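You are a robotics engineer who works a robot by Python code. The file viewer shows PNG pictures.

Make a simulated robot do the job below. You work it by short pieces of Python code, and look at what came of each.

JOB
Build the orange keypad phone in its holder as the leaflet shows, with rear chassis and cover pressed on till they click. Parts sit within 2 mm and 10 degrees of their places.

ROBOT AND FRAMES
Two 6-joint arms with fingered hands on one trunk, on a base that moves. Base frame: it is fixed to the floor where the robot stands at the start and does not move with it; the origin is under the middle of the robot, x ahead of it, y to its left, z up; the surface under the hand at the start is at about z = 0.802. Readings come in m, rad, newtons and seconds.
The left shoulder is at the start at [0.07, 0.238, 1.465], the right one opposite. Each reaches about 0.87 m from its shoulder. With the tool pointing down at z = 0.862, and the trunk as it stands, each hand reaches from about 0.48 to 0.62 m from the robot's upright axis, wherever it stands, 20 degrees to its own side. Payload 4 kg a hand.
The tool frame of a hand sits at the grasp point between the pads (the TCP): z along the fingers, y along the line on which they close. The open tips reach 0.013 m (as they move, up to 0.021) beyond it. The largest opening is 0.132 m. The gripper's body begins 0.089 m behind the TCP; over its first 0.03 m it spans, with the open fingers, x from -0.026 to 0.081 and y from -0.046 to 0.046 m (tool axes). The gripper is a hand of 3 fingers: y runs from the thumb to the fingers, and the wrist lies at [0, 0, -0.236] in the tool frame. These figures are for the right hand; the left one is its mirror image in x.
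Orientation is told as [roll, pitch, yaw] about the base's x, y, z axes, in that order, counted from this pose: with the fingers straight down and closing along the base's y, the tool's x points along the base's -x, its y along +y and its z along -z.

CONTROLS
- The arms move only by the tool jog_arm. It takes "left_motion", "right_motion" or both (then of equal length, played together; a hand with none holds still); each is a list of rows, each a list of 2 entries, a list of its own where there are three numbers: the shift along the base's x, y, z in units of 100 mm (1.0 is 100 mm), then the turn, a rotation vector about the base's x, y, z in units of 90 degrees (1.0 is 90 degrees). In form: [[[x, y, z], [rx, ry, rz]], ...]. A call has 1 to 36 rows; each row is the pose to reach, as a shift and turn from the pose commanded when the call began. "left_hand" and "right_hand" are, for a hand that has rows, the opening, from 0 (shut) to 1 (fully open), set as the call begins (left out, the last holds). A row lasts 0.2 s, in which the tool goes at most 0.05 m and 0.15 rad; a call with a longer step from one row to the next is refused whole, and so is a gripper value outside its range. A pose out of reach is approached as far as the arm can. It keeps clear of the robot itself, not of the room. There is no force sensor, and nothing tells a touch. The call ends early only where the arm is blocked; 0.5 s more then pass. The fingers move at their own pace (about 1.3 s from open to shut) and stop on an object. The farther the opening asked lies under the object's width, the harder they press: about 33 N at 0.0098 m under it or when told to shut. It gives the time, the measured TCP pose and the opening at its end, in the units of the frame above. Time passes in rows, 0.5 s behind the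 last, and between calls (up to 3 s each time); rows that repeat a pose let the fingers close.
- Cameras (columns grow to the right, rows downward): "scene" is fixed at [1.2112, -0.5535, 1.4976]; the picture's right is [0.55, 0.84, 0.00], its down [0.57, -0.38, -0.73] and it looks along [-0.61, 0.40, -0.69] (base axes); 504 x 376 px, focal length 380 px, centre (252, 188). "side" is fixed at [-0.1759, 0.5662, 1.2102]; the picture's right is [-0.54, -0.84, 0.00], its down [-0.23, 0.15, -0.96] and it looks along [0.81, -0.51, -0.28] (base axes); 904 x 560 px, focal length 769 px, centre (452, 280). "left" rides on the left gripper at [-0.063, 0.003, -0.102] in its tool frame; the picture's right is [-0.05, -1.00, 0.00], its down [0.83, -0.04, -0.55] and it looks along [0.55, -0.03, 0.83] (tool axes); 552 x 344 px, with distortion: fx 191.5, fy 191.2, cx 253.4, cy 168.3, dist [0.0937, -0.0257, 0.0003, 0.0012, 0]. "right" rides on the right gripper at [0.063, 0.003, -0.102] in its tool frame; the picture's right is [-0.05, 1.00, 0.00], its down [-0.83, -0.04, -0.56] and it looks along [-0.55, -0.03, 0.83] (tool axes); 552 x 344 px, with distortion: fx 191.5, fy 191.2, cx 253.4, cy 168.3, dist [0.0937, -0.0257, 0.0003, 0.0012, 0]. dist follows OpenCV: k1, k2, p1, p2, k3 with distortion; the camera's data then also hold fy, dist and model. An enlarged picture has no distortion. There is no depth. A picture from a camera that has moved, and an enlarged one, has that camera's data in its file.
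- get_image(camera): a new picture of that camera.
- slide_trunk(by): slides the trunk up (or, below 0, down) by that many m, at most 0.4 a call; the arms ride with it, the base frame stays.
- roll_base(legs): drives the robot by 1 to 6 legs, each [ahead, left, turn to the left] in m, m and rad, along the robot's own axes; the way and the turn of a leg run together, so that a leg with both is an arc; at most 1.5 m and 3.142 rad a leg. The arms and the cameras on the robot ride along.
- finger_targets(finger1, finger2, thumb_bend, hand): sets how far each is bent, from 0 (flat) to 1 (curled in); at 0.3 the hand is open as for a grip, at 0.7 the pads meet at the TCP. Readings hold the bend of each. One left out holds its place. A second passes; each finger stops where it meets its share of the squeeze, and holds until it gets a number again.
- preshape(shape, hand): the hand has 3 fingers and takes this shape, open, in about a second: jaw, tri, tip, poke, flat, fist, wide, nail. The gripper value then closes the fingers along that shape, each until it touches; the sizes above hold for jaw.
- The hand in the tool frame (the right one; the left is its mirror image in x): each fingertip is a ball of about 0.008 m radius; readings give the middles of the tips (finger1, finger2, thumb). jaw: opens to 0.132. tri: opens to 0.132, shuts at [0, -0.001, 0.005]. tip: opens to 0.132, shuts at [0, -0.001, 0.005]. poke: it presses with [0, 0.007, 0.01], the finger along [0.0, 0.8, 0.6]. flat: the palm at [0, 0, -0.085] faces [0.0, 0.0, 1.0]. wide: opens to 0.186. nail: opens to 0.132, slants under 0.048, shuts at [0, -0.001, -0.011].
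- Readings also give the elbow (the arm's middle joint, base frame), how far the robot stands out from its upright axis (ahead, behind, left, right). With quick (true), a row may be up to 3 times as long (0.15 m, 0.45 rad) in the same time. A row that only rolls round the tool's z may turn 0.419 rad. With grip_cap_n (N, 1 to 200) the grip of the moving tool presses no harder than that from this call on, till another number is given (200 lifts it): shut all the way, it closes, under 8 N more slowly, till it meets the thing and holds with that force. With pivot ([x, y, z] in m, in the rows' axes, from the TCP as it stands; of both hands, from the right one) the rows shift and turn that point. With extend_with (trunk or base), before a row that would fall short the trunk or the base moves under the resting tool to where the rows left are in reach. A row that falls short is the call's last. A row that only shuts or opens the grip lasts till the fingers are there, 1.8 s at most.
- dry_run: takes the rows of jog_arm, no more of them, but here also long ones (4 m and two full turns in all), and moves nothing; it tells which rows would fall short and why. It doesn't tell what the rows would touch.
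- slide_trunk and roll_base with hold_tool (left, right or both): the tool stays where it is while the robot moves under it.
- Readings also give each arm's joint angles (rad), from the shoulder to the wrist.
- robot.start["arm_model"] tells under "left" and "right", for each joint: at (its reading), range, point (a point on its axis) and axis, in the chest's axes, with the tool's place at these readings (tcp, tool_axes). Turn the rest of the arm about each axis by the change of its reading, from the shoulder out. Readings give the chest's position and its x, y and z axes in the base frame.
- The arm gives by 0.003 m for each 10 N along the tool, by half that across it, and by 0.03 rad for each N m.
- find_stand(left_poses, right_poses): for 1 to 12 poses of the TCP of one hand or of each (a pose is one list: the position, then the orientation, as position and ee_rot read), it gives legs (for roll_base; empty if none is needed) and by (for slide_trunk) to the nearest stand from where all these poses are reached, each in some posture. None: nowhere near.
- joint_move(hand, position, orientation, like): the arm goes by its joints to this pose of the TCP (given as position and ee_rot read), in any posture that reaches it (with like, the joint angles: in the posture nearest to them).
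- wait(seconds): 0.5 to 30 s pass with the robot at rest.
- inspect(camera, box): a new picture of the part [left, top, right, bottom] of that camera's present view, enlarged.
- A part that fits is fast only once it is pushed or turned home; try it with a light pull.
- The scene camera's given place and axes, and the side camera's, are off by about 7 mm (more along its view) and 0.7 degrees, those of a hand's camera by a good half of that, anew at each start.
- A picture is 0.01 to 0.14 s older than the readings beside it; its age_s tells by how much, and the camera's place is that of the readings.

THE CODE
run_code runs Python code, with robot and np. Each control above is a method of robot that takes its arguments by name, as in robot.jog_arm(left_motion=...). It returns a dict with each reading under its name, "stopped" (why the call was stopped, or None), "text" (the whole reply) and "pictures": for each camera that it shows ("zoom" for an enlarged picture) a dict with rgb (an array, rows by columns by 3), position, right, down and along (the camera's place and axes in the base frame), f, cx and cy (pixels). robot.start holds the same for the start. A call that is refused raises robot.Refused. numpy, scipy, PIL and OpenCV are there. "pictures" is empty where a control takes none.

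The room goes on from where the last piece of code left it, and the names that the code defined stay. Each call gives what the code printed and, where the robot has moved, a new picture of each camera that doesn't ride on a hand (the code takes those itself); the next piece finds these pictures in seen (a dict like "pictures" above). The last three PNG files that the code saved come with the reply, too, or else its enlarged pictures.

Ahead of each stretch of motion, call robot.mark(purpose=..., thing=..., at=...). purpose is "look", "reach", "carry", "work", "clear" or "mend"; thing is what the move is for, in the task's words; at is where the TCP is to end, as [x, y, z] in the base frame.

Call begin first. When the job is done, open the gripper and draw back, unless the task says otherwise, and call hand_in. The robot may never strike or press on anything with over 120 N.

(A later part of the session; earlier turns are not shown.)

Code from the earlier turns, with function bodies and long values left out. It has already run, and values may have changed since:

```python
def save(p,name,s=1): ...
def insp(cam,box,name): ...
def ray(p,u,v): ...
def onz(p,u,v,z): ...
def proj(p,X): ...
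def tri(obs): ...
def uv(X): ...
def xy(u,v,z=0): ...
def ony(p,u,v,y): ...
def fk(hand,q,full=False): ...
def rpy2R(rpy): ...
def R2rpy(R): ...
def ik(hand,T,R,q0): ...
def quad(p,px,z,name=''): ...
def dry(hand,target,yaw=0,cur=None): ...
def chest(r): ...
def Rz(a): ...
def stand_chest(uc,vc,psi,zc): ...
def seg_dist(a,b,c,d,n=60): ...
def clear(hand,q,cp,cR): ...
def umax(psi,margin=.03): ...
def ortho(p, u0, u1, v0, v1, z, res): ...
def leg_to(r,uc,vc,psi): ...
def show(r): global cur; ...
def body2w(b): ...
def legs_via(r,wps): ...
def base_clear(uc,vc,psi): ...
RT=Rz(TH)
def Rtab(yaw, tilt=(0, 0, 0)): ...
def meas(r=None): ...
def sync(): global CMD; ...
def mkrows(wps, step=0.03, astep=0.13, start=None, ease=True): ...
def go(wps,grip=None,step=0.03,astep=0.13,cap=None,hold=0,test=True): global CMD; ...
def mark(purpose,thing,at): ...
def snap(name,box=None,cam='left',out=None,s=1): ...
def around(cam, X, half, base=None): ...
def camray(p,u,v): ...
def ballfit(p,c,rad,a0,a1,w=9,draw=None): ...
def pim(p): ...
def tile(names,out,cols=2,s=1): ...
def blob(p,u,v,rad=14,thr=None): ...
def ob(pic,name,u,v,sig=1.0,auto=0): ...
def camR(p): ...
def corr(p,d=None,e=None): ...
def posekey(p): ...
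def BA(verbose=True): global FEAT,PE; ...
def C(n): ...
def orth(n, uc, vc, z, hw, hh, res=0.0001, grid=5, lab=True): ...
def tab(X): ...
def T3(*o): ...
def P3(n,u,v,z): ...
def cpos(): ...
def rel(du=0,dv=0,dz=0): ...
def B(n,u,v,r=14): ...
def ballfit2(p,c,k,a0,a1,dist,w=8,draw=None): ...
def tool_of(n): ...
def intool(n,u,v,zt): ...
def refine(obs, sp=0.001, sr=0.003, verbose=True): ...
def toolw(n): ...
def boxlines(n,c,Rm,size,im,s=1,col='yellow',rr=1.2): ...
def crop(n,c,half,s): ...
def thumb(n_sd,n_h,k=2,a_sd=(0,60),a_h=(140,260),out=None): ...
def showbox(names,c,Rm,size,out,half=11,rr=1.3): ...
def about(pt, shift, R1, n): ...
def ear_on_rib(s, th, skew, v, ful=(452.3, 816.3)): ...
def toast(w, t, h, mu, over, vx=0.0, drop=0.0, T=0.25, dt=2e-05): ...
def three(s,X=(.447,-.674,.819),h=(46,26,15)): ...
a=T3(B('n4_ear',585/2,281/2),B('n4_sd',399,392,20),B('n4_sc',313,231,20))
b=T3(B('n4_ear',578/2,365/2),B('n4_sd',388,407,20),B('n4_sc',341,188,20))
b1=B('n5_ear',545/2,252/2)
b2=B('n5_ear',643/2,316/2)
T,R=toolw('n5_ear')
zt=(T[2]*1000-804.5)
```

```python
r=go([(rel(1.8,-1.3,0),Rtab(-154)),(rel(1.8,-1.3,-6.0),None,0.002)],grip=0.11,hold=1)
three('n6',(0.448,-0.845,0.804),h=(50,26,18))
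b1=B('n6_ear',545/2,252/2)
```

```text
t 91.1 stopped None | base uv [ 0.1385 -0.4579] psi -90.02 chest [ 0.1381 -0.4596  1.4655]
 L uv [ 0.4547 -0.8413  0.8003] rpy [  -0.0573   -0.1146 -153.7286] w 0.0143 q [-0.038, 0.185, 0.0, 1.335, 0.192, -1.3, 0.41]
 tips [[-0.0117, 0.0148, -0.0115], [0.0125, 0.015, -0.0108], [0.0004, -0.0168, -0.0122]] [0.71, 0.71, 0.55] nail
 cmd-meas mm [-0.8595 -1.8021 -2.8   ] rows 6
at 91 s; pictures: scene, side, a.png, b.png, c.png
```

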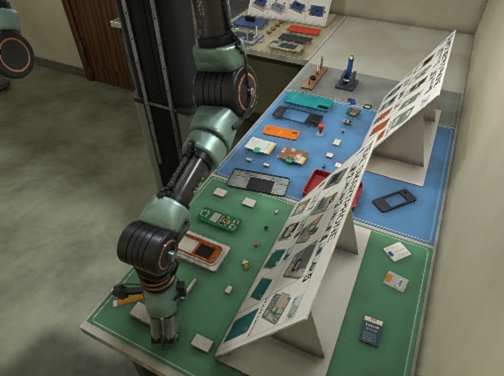

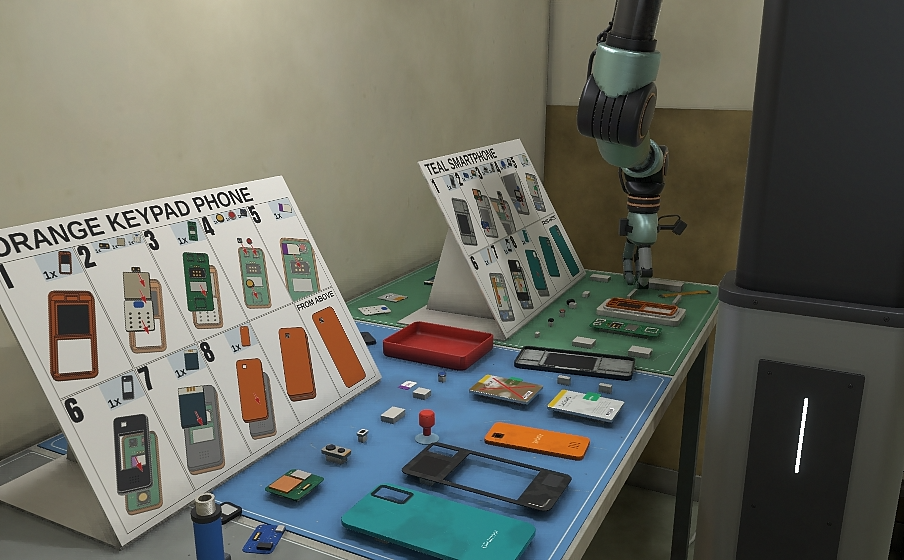

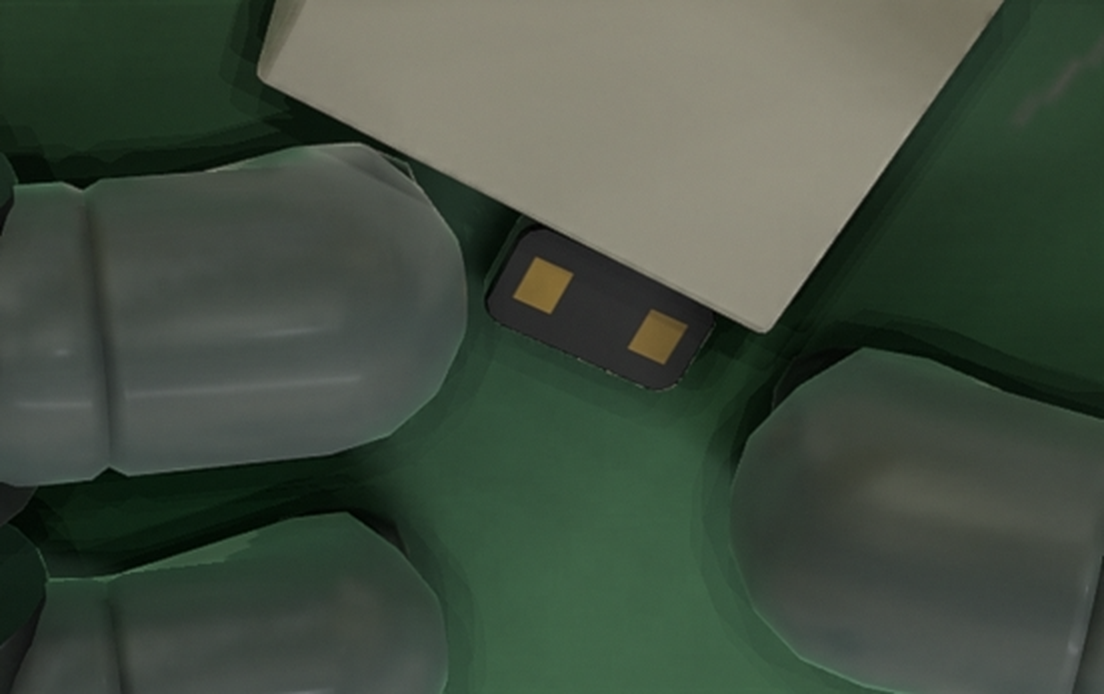

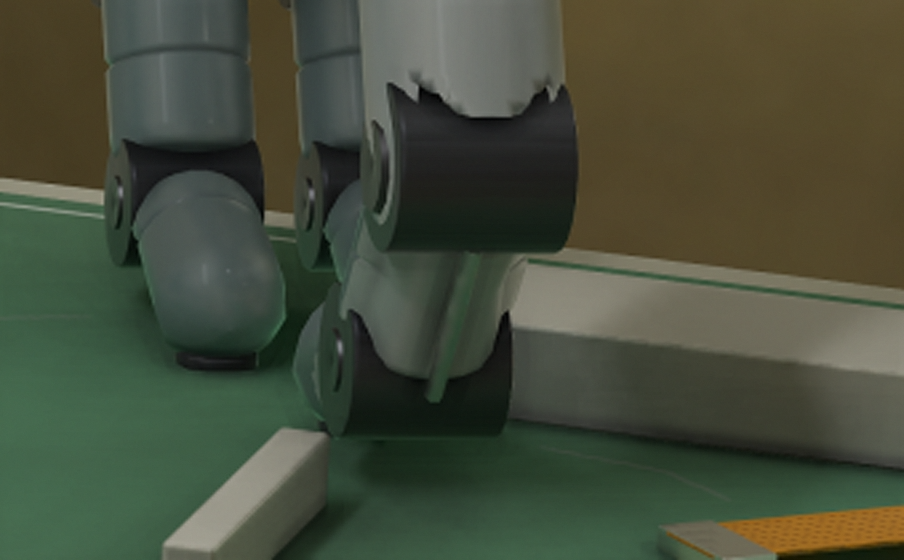

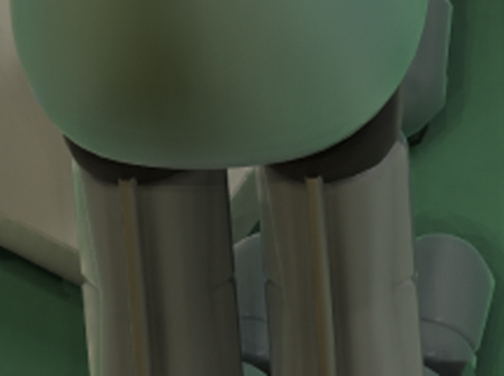

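```python
b1=B('n6_ear',543/2,286/2); b2=B('n6_ear',657/2,337/2)
p1,p2=intool('n6_ear',*b1[1:],-4.8),intool('n6_ear',*b2[1:],-4.8); print(p1,p2,(p1+p2)/2,np.linalg.norm(p1-p2),np.degrees(np.arctan2(-(p1-p2)[0],(p1-p2)[1])))
print('thumb nail outline',[intool('n6_ear',u/2,v/2,-3.3)[:2].round(1) for u,v in [(772,408),(777,383),(795,358),(830,348),(860,347)]])
print('f1 nail',[intool('n6_ear',u/2,v/2,-3.3)[:2].round(1) for u,v in [(380,148),(408,162),(414,180)]])
print('block corners',intool('n6_ear',765/2,333/2,-14),intool('n6_ear',259/2,77/2,-14))
```

```text
[-10.1173   3.0126  -4.8   ] [-7.2749 -3.3194 -4.8   ] [-8.6961 -0.1534 -4.8   ] 6.940700761774648 24.174957716774287
thumb nail outline [array([ -2.2, -10.3]), array([ -3.8, -10.4]), array([ -5.5, -11.2]), array([ -6.2, -13. ]), array([ -6.4, -14.7])]
f1 nail [array([-17. ,  11.9]), array([-16.3,  10.4]), array([-15.2,  10.1])]
block corners [-12.9577  -7.7833 -14.    ] [-25.1631  16.752  -14.    ]
at 91 s; pictures: none, as the robot has not moved
```

```python
r=go([(rel(0,0,0),None)],grip=0,cap=4,hold=3)
snap('n7_ear',around('left',(0.448,-0.845,0.804),50),out='a.png',s=2)
```

```text
t 92.4 stopped None | base uv [ 0.1385 -0.4579] psi -90.02 chest [ 0.1381 -0.4596  1.4655]
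 L uv [ 0.4545 -0.8413  0.8004] rpy [  -0.0573   -0.1146 -153.7286] w 0.004 q [-0.038, 0.185, 0.0, 1.337, 0.194, -1.3, 0.41]
 tips [[-0.0115, 0.0101, -0.0106], [0.0123, 0.0072, -0.0116], [0.0006, -0.0124, -0.0116]] [0.73, 0.75, 0.89] nail
 cmd-meas mm [-0.7225 -1.7669 -2.9   ] rows 4
at 92 s; pictures: scene, side, a.png
```

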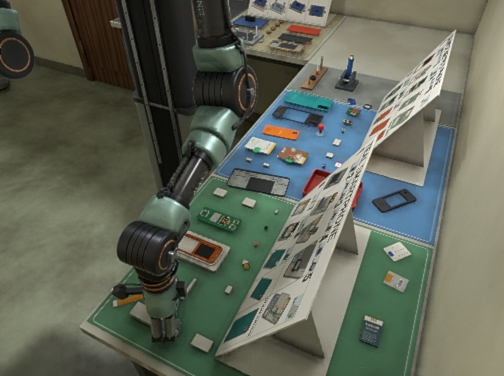

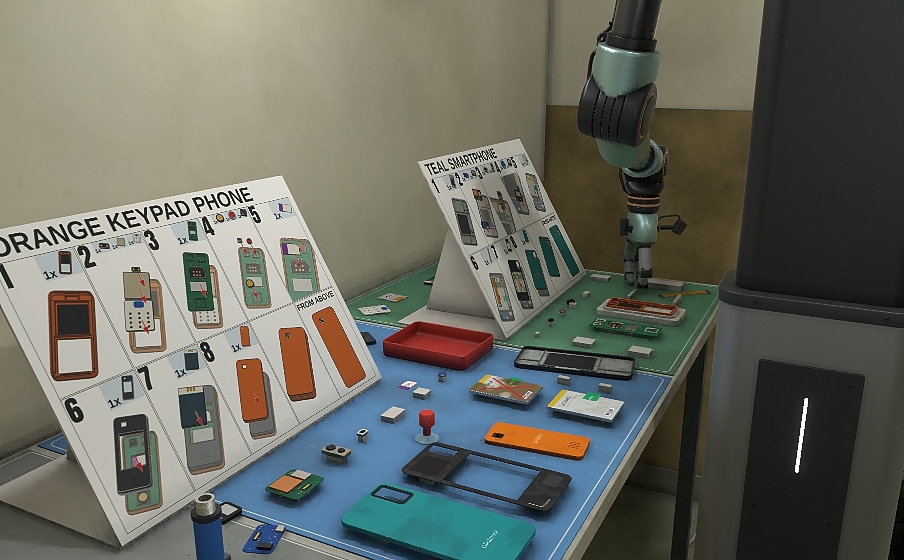

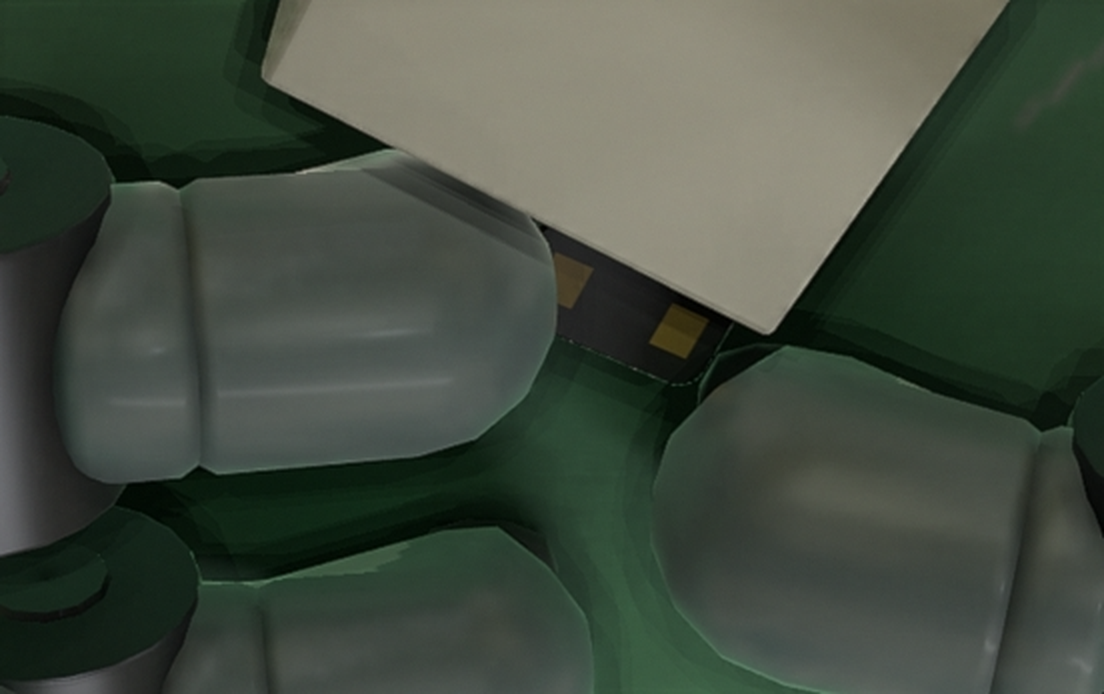

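```python
mark('carry','earpiece',(0.464,-0.672,0.815))
r=go([(rel(0.5,0,8),None,0.008),(rel(2,0,22),None,0.008)],hold=1)
three('n8',(0.449,-0.845,0.826),h=(50,26,18))
```

```text
t 93.7 stopped None | base uv [ 0.1385 -0.4579] psi -90.02 chest [ 0.1382 -0.4598  1.4655]
 L uv [ 0.4561 -0.8422  0.82  ] rpy [  -0.0573   -0.1146 -153.7286] w 0.0035 q [-0.063, 0.202, 0.0, 1.431, 0.208, -1.37, 0.426]
 tips [[-0.0125, 0.0112, -0.0114], [0.0123, 0.0072, -0.0116], [0.0006, -0.0124, -0.0116]] [0.73, 0.75, 0.88] nail
 cmd-meas mm [-0.2718 -0.8506 -0.5   ] rows 5
at 94 s; pictures: scene, side, a.png, b.png, c.png
```

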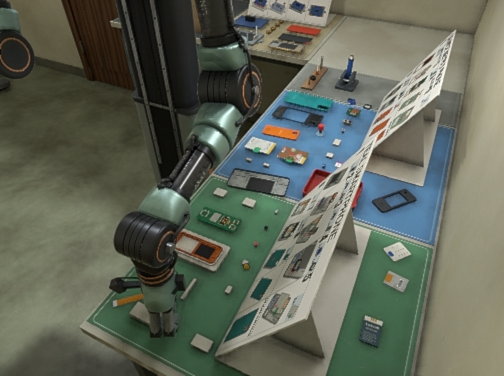

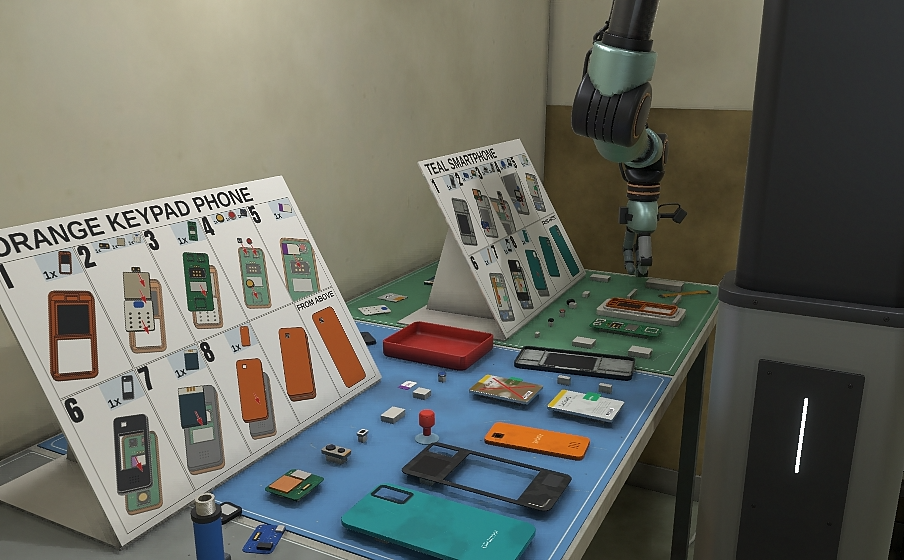

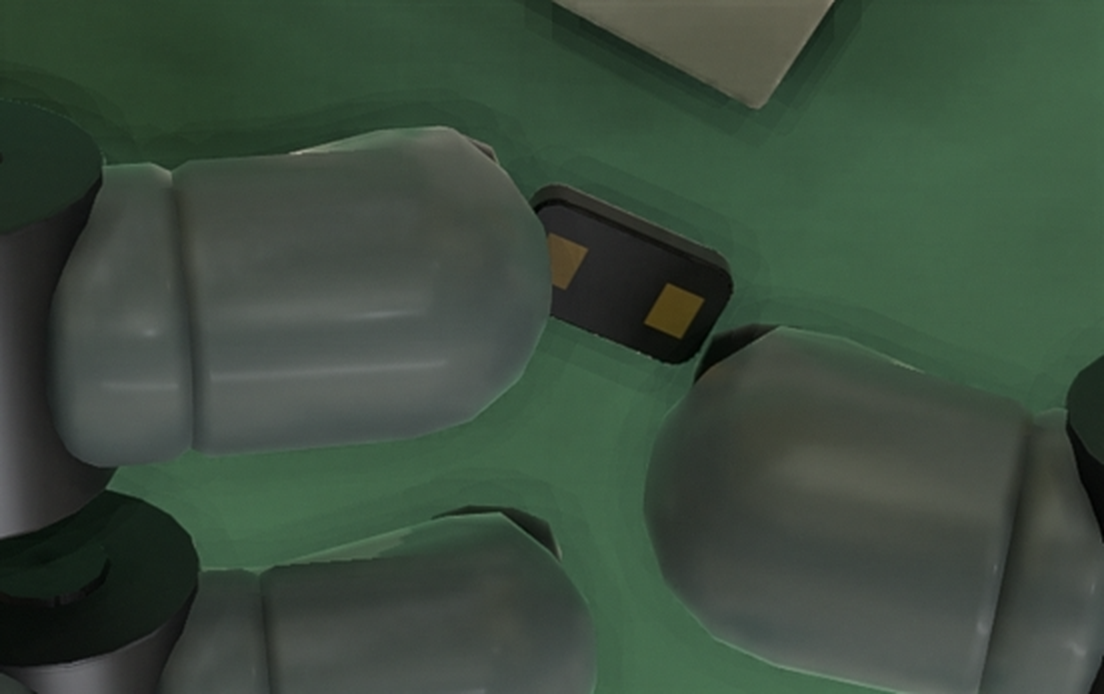

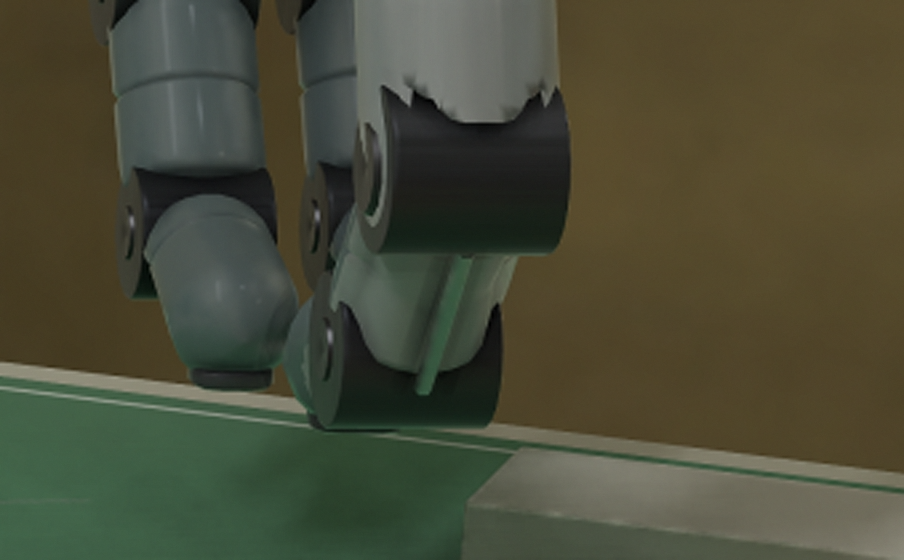

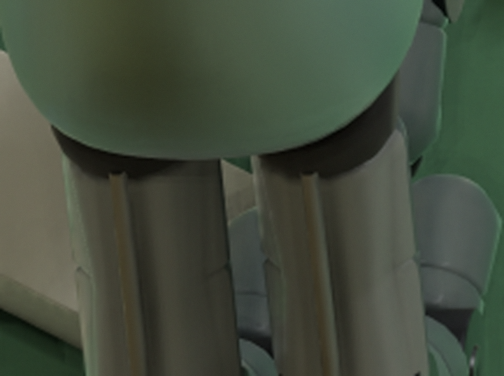

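```python
b2=B('n8_ear',675/2,311/2); p2=intool('n8_ear',*b2[1:],-4.8); 
e1,e2=intool('n8_ear',562/2,199/2,-4.8),intool('n8_ear',720/2,272/2,-4.8); th=np.degrees(np.arctan2(-(e1-e2)[0],(e1-e2)[1])); print(p2,th)
EP=p2+3.47*np.array([-np.sin(np.radians(24.5)),np.cos(np.radians(24.5)),0]); print(EP)
mark('carry','earpiece',(0.448,-0.678,0.812))
r=go([((0.454,-0.80,0.835),Rtab(-195)),((0.450,-0.72,0.835),Rtab(-285)),((0.448,-0.678,0.824),Rtab(-332)),((0.448,-0.678,0.8175),None,0.004)],astep=0.145,hold=1)
three('n9',(0.457,-0.674,0.820),h=(50,26,15))
```

```text
[-7.918 -4.148 -4.8  ] 24.196282959079046
[-9.3569 -0.9904 -4.8   ]
t 98.9 stopped None | base uv [ 0.1385 -0.4579] psi -90.02 chest [ 0.1402 -0.4583  1.4645]
 L uv [ 0.449  -0.6781  0.8193] rpy [ 0.1146 -0.1719 28.1855] w 0.0035 q [-0.557, 0.262, 0.0, 1.805, 0.232, -1.243, -2.587]
 tips [[-0.0125, 0.0112, -0.0114], [0.0123, 0.0072, -0.0116], [0.0006, -0.0124, -0.0116]] [0.73, 0.75, 0.88] nail
 cmd-meas mm [-0.9583  0.0642 -1.8   ] rows 25
at 99 s; pictures: scene, side, a.png, b.png, c.png
```

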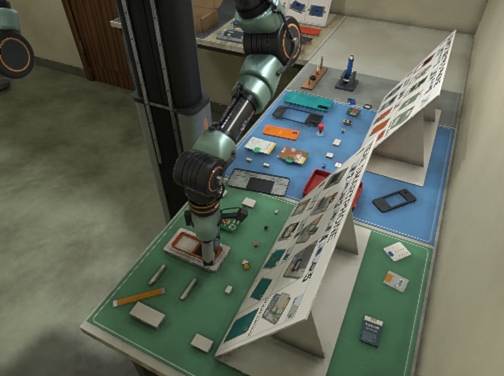

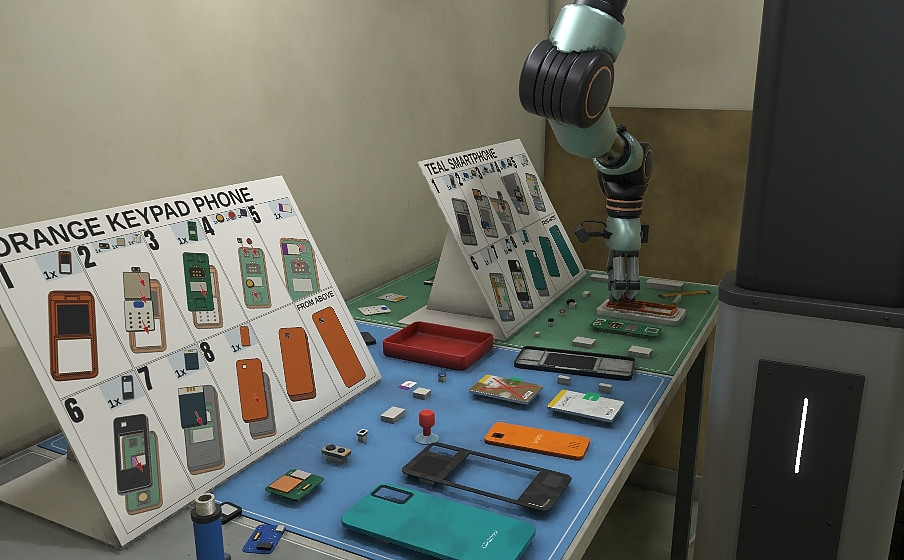

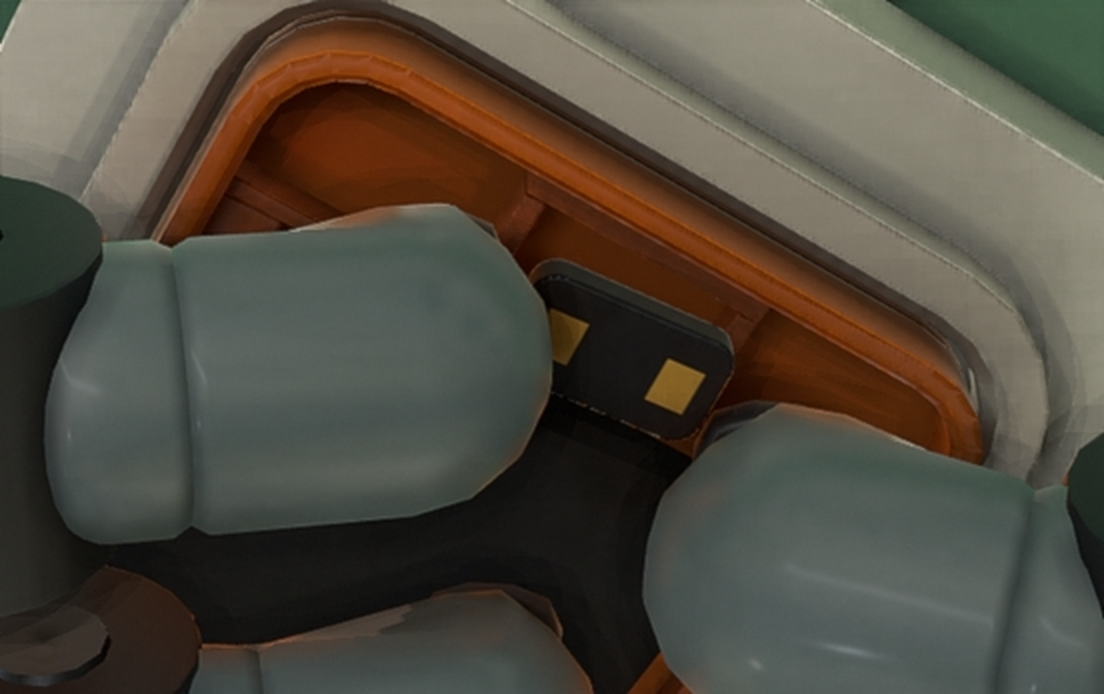

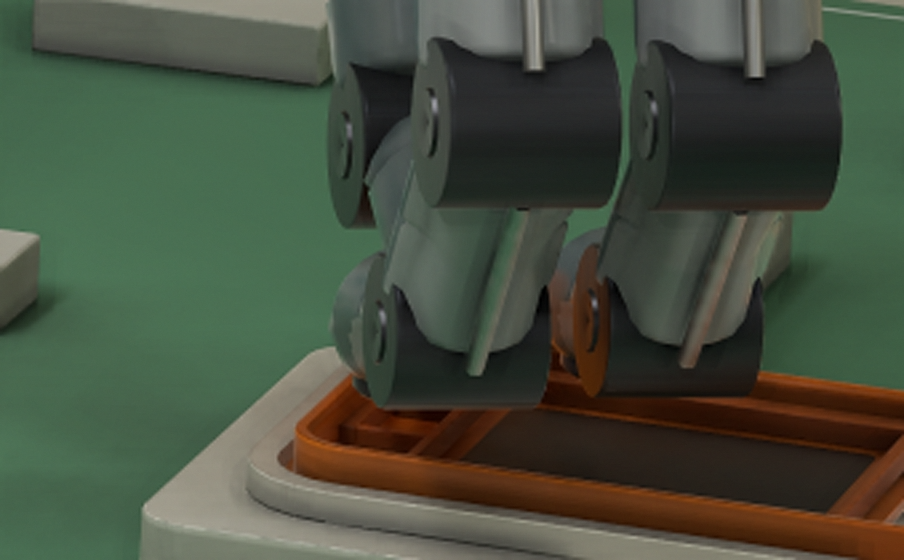

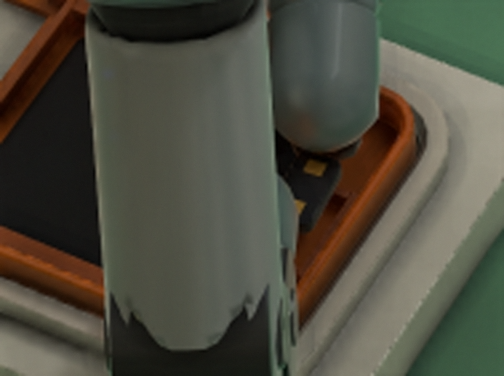

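```python
snap('n9_z',around('left',(0.459,-0.674,0.818),30),out='a.png',s=2)
o=orth('n9_sc',.457,-.674,.8163,.012,.014,res=0.00004); o2=orth('n9_ear',.457,-.674,.8163,.012,.014,res=0.00004)
tile([o,o2],'b.png')
print(T3(B('n9_ear',676/2,387/2),B('n9_sc',299,207,12)))
print(tab(toolw('n9_ear')[0]))
```

```text
b.png tile size 600 700
(array([ 458.63, -677.57,  824.78]), array([0.05, 0.05]))
[ 449.22 -677.97  819.14]
at 99 s; pictures: a.png, b.png
```

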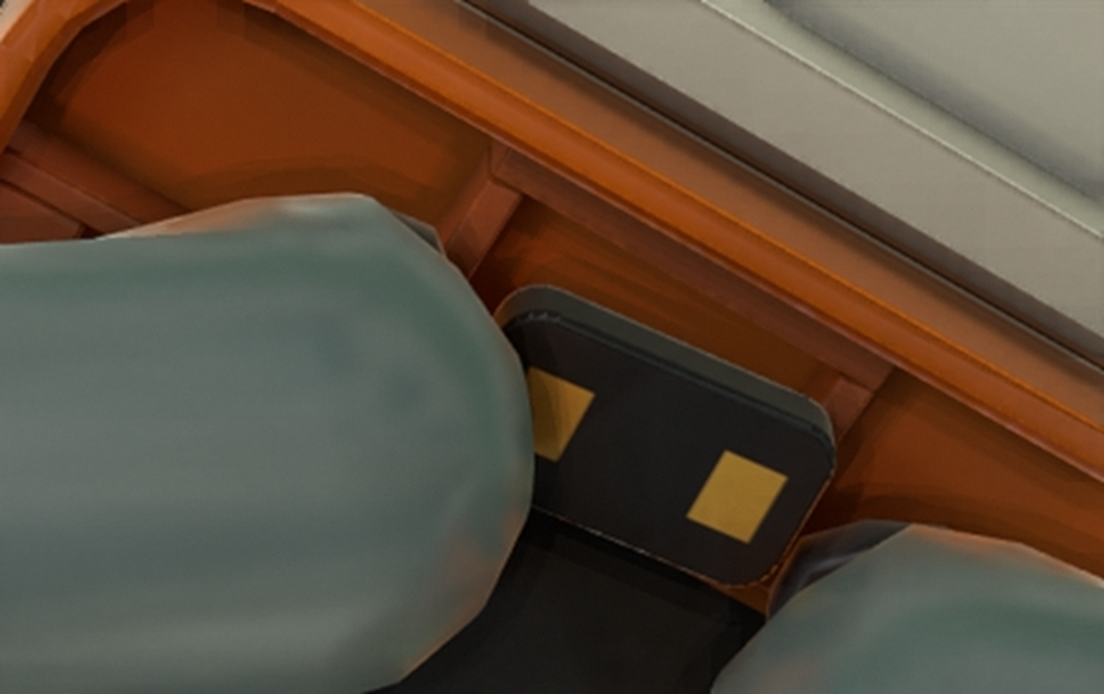

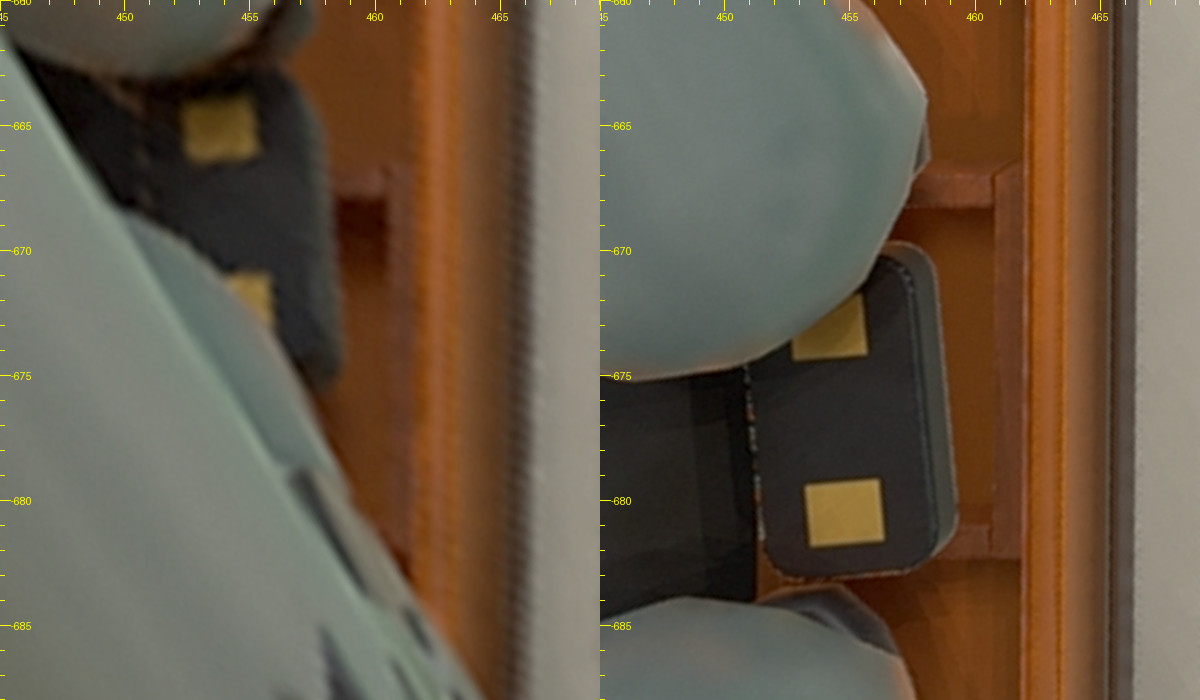

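```python
def O(n,u,v,z): return (n,)+tuple(proj(C(n),RT@(np.array([u,v,z])/1000))[0])
oa=O('n9_ear',460.75,-668.3,816.3); ob=O('n9_ear',460.55,-681.0,816.3)
o1=O('n9_ear',455.75,-674.2,816.3); o2=O('n9_ear',456.25,-679.1,816.3); o3=O('n9_ear',452.7,-674.4,816.3)
refine([('n9_ear',(460.4,-667.85,816.3),*oa[1:]),('n9_ear',(460.35,-680.6,816.3),*ob[1:])])
c1=T3(o1,O('n9_sc',455.35,-666.3,816.3)); c2=T3(o2,O('n9_sc',455.8,-670.9,816.3)); c3=T3(o3,O('n9_sc',452.45,-666.5,816.3))
print(c1,c2,c3)
cen=(c1[0]+c2[0])/2-(c1[0]-c3[0])/2; print('centre',cen)
T,R=toolw('n9_ear'); print(tab(T),tab(T+R@EP/1000))
```

```text
pose fix [-0.21  0.46  0.15] [ 0.01 -0.    0.04] res [-0.5  0.4  0.4 -0.4]
(array([ 459.01, -671.43,  824.48]), array([0.01, 0.01])) (array([ 459.46, -675.97,  824.47]), array([0.02, 0.02])) (array([ 456.16, -671.62,  824.47]), array([0.03, 0.03]))
centre [ 457.81  -673.795  824.47 ]
[ 449.   -677.51  819.29] [ 457.71 -673.97  824.12]
at 99 s; pictures: none, as the robot has not moved
```

```python
def turn_about(pt_mm,deg,d=(0,0,0),T_mm=None):
    # new commanded pose: turn the hand about the upright through pt, then shift by d (mm)
    T=np.array(T_mm if T_mm is not None else cpos()*1000,float); a=np.radians(deg); Rz=np.array([[np.cos(a),-np.sin(a),0],[np.sin(a),np.cos(a),0],[0,0,1]])
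    v=T-np.array(pt_mm,float); dd=Rz@v-v+np.array(d,float)
    return rel(*dd),Rz@CMD[1]
p,R=turn_about(cen,-4.3,(-0.95,-0.4,-1.5),tab(T))
r=go([(p,R),(p+[0,0,-.0033],None,0.002)],hold=1)
snap('o1_z',around('left',(0.457,-0.674,0.818),30),out='a.png',s=2); snap('o1_sc',around('scene',(0.457,-0.674,0.818),12),cam='scene')
tile([orth('o1_sc',.457,-.674,.8163,.012,.014,res=0.00004),orth('o1_z',.457,-.674,.8163,.012,.014,res=0.00004)],'b.png')
```

```text
t 99.7 stopped None | base uv [ 0.1385 -0.4579] psi -90.02 chest [ 0.1403 -0.4582  1.4645]
 L uv [ 0.4471 -0.6758  0.8131] rpy [ 0.2292 -0.1719 23.7737] w 0.0035 q [-0.552, 0.251, 0.0, 1.787, 0.225, -1.23, -2.67]
 tips [[-0.0125, 0.0112, -0.0114], [0.0123, 0.0072, -0.0116], [0.0006, -0.0124, -0.0116]] [0.73, 0.75, 0.88] nail
 cmd-meas mm [-0.261  -1.9508 -0.4   ] rows 4
b.png tile size 600 700
at 100 s; pictures: scene, side, a.png, b.png
```

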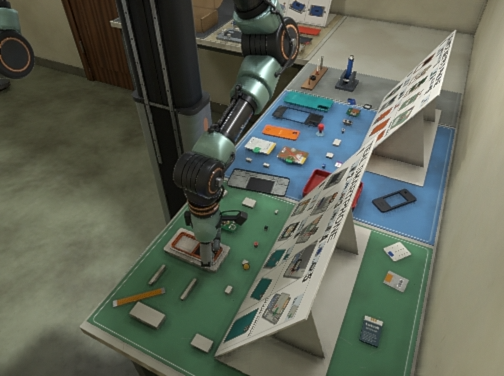

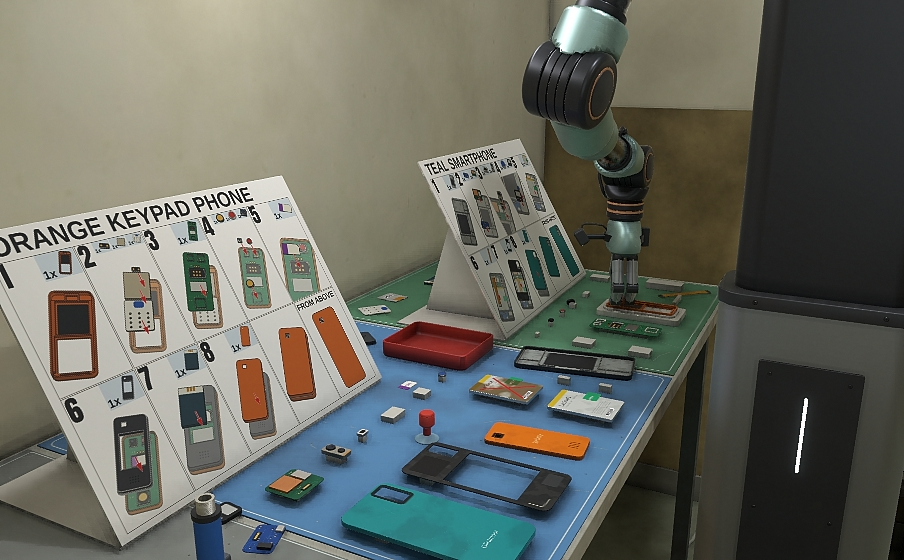

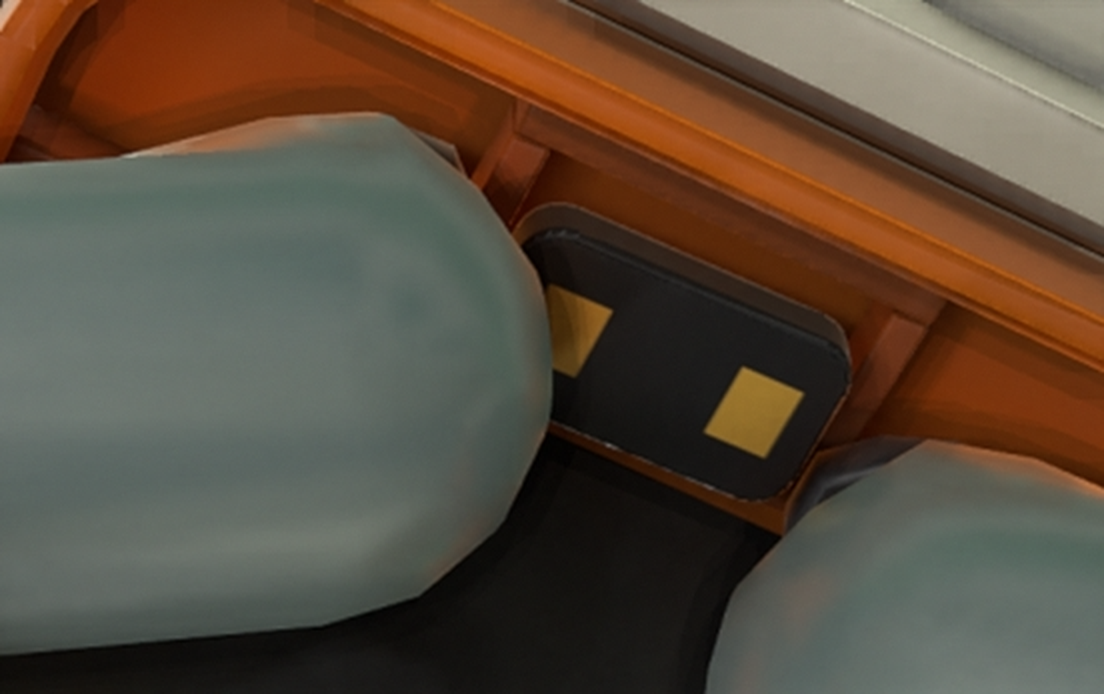

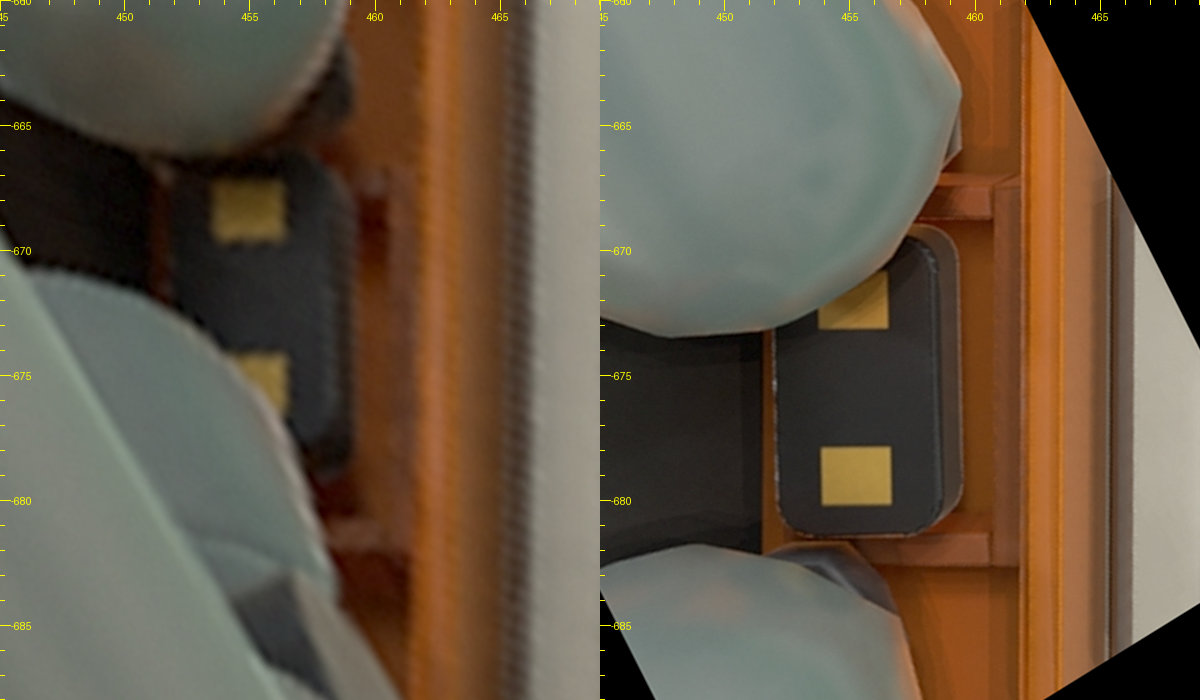

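```python
oa=O('o1_z',460.7,-668.8,816.3); ob=O('o1_z',460.55,-681.3,816.3)
o1=O('o1_z',456.55,-673.1,816.3); o2=O('o1_z',456.65,-677.85,816.3); o3=O('o1_z',453.7,-673.1,816.3)
refine([('o1_z',(460.45,-667.9,816.3),*oa[1:]),('o1_z',(460.35,-680.6,816.3),*ob[1:])])
c1=T3(o1,O('o1_sc',456.4,-669.55,816.3)); c2=T3(o2,O('o1_sc',456.45,-674.1,816.3)); c3=T3(o3,O('o1_sc',453.55,-669.6,816.3))
print(c1,c2,c3)
cen=(c1[0]+c2[0])/2-(c1[0]-c3[0])/2; print('centre',cen)
T,R=toolw('o1_z'); print(tab(T),tab(T+R@EP/1000))
```

```text
pose fix [0.16 1.04 0.91] [-0.   -0.01  0.04] res [-0.8 -0.   0.7  0. ]
(array([ 457.76, -671.49,  819.44]), array([0.04, 0.04])) (array([ 457.89, -676.1 ,  819.56]), array([0.01, 0.01])) (array([ 454.92, -671.51,  819.38]), array([0.01, 0.01]))
centre [ 456.405 -673.805  819.47 ]
[ 447.17 -676.92  814.01] [ 456.12 -674.06  818.84]
at 100 s; pictures: none, as the robot has not moved
```

```python
r=go([(rel(0.5,-0.45,-0.5),None)],hold=1)
snap('o2_z',around('left',(0.457,-0.674,0.818),30)); snap('o2_sc',around('scene',(0.457,-0.674,0.818),12),cam='scene')
tile([orth('o2_sc',.457,-.674,.8163,.012,.014,res=0.00004),orth('o2_z',.457,-.674,.8163,.012,.014,res=0.00004)],'b.png')
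```

```text
t 100.2 stopped None | base uv [ 0.1385 -0.4579] psi -90.02 chest [ 0.1401 -0.4581  1.4645]
 L uv [ 0.4476 -0.678   0.8137] rpy [ 0.1719 -0.1719 23.8883] w 0.0035 q [-0.55, 0.251, 0.0, 1.782, 0.225, -1.23, -2.67]
 tips [[-0.0125, 0.0112, -0.0114], [0.0123, 0.0072, -0.0116], [0.0006, -0.0124, -0.0116]] [0.73, 0.75, 0.88] nail
 cmd-meas mm [-0.3237 -0.2092 -1.5   ] rows 2
b.png tile size 600 700
at 100 s; pictures: scene, side, b.png
```

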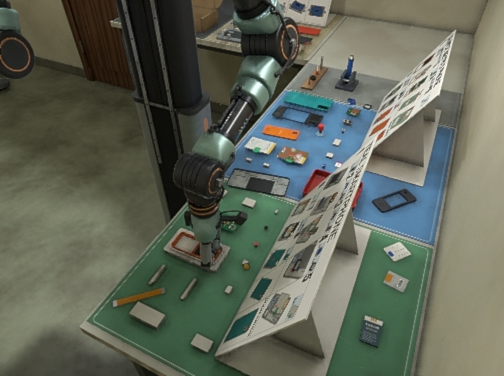

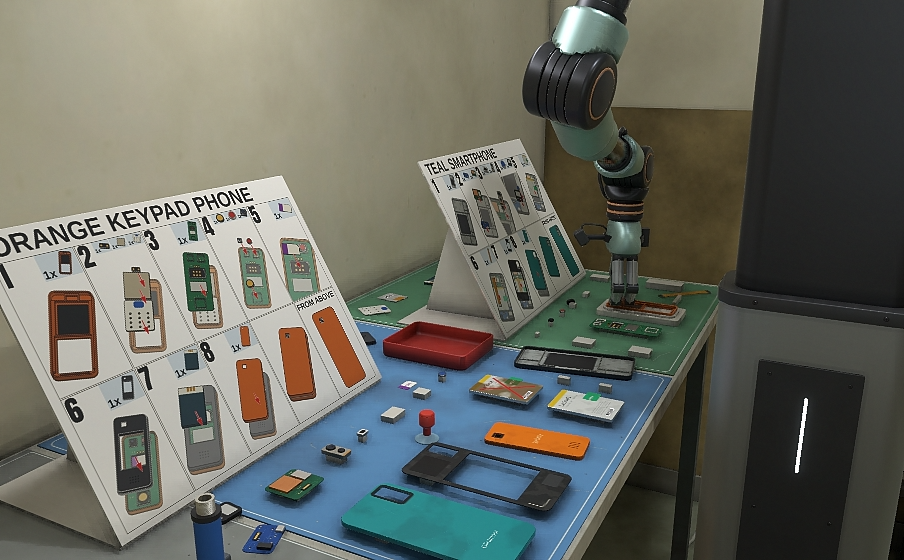

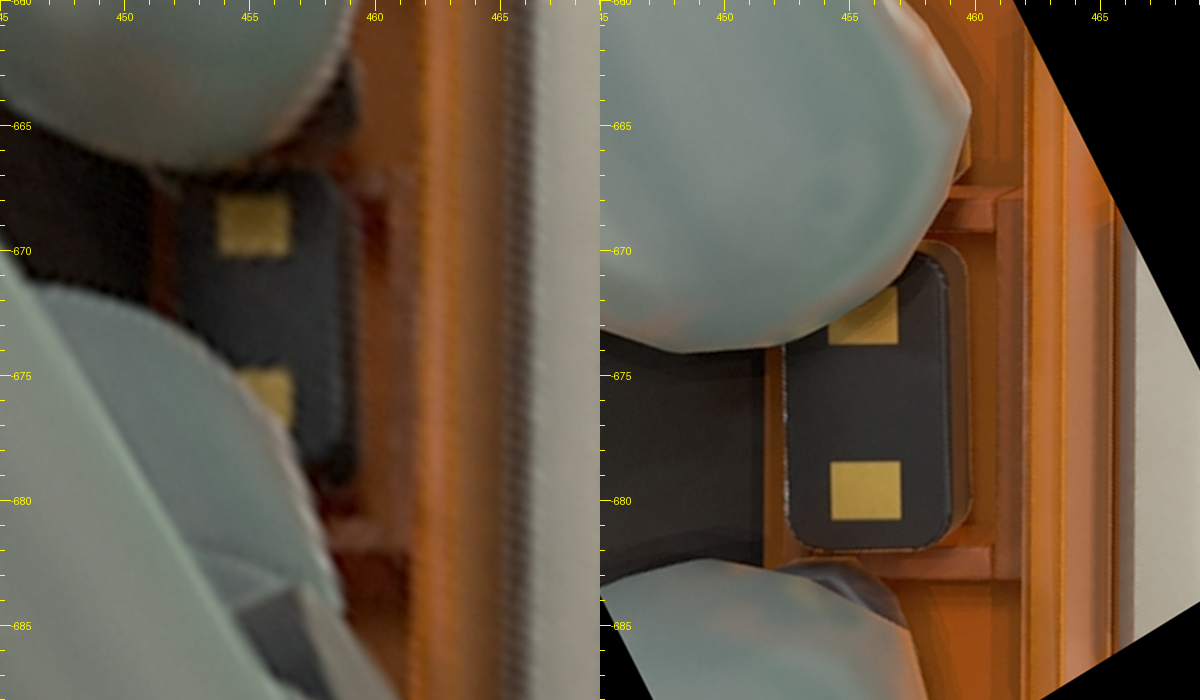

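```python
r=go([(rel(0.35,0,0),None)])
r=go([(rel(0,0,0),None)],grip=0.068,hold=1)
snap('o3_z',around('left',(0.457,-0.674,0.818),30),out='a.png',s=2); snap('o3_sc',around('scene',(0.457,-0.674,0.818),12),cam='scene')
tile([orth('o3_sc',.457,-.674,.8163,.012,.014,res=0.00004),orth('o3_z',.457,-.674,.8163,.012,.014,res=0.00004)],'b.png')
```

```text
t 100.6 stopped None | base uv [ 0.1385 -0.4579] psi -90.02 chest [ 0.1402 -0.4582  1.4644]
 L uv [ 0.4483 -0.6768  0.8139] rpy [ 0.1719 -0.1719 23.8883] w 0.0035 q [-0.552, 0.255, 0.0, 1.784, 0.227, -1.229, -2.669]
 tips [[-0.0125, 0.0112, -0.0114], [0.0123, 0.0072, -0.0116], [0.0006, -0.0124, -0.0116]] [0.73, 0.75, 0.88] nail
 cmd-meas mm [-0.6863 -1.4142 -1.7   ] rows 1
t 101.6 stopped None | base uv [ 0.1385 -0.4579] psi -90.02 chest [ 0.1402 -0.4582  1.4645]
 L uv [ 0.4484 -0.6767  0.814 ] rpy [ 0.2292 -0.1719 23.831 ] w 0.0087 q [-0.552, 0.255, 0.0, 1.784, 0.227, -1.23, -2.669]
 tips [[-0.0116, 0.0133, -0.012], [0.0128, 0.0121, -0.0109], [0.0001, -0.0143, -0.0122]] [0.72, 0.73, 0.57] nail
 cmd-meas mm [-0.7373 -1.5003 -1.8   ] rows 2
b.png tile size 600 700
at 102 s; pictures: scene, side, a.png, b.png
```

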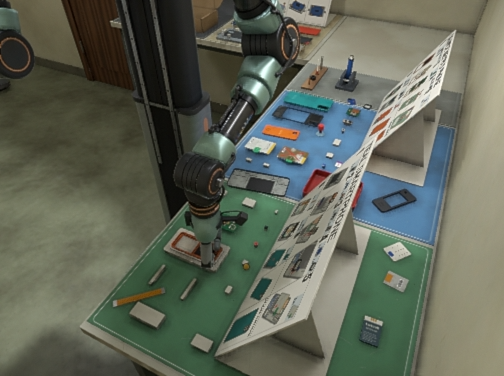

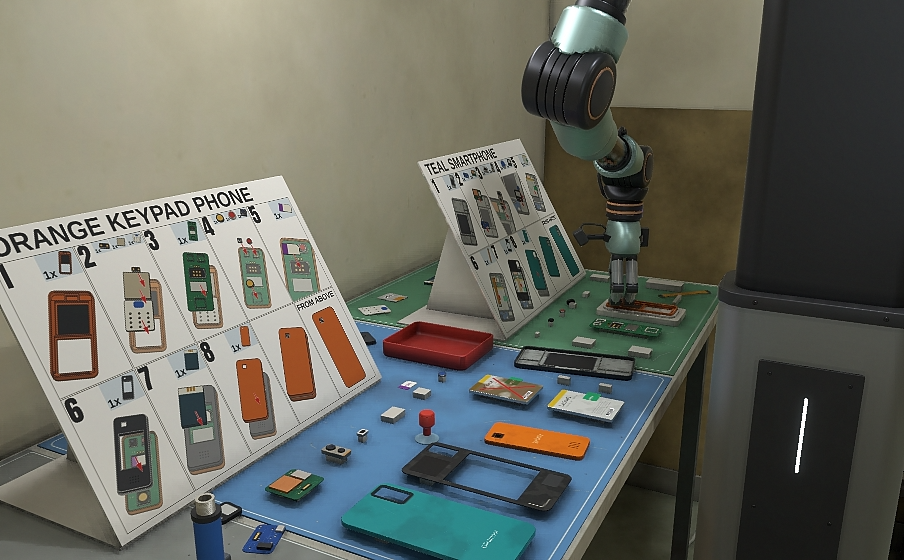

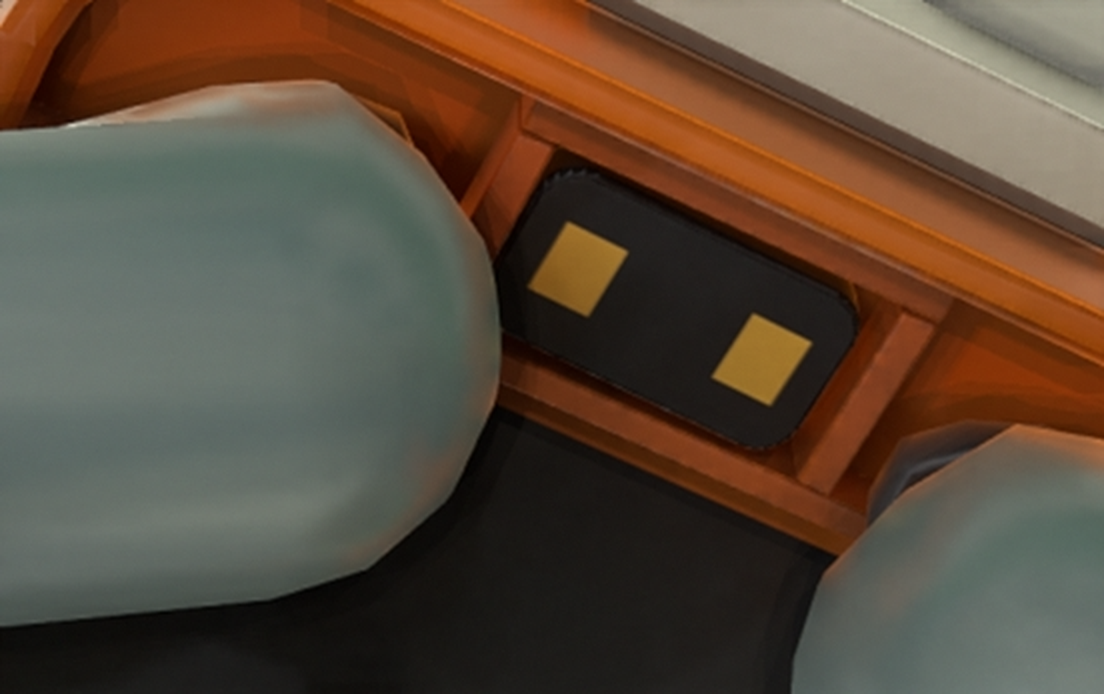

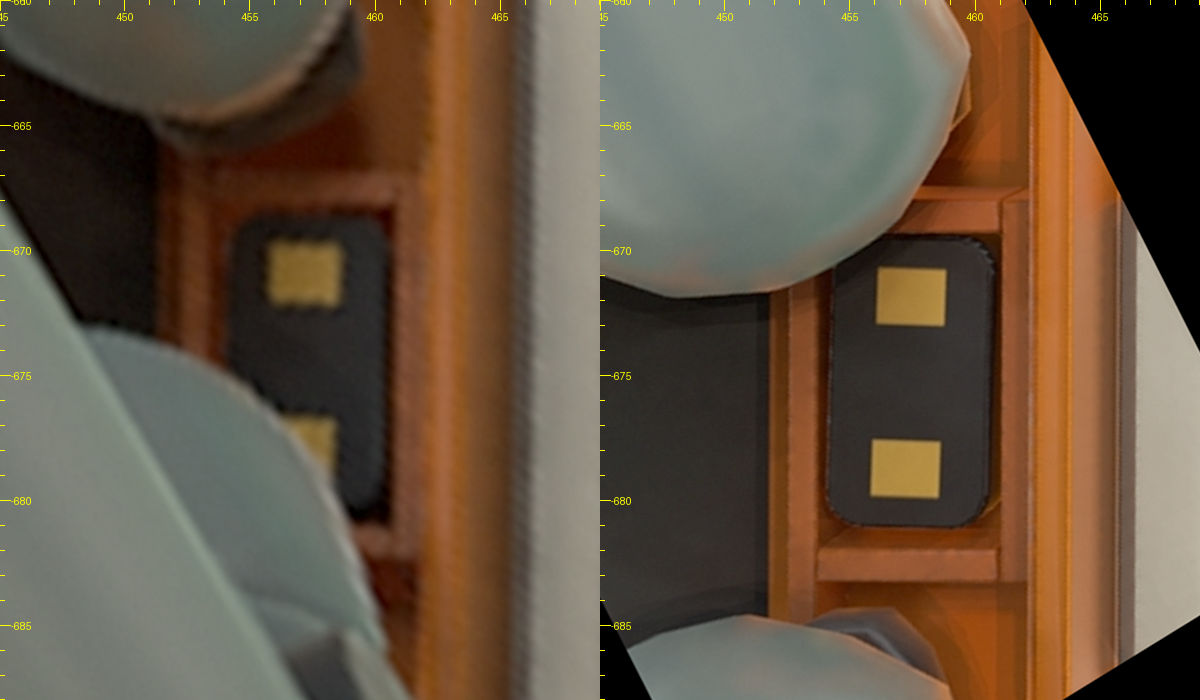

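```python
snap('lf2',[100,230,260,370],cam='side',out='a.png')
snap('far_sc',[350,230,440,297],cam='scene',out='b.png',s=2)
snap('far_sd',[345,278,425,328],cam='side',out='c.png')
```

```text
at 102 s; pictures: a.png, b.png, c.png
```

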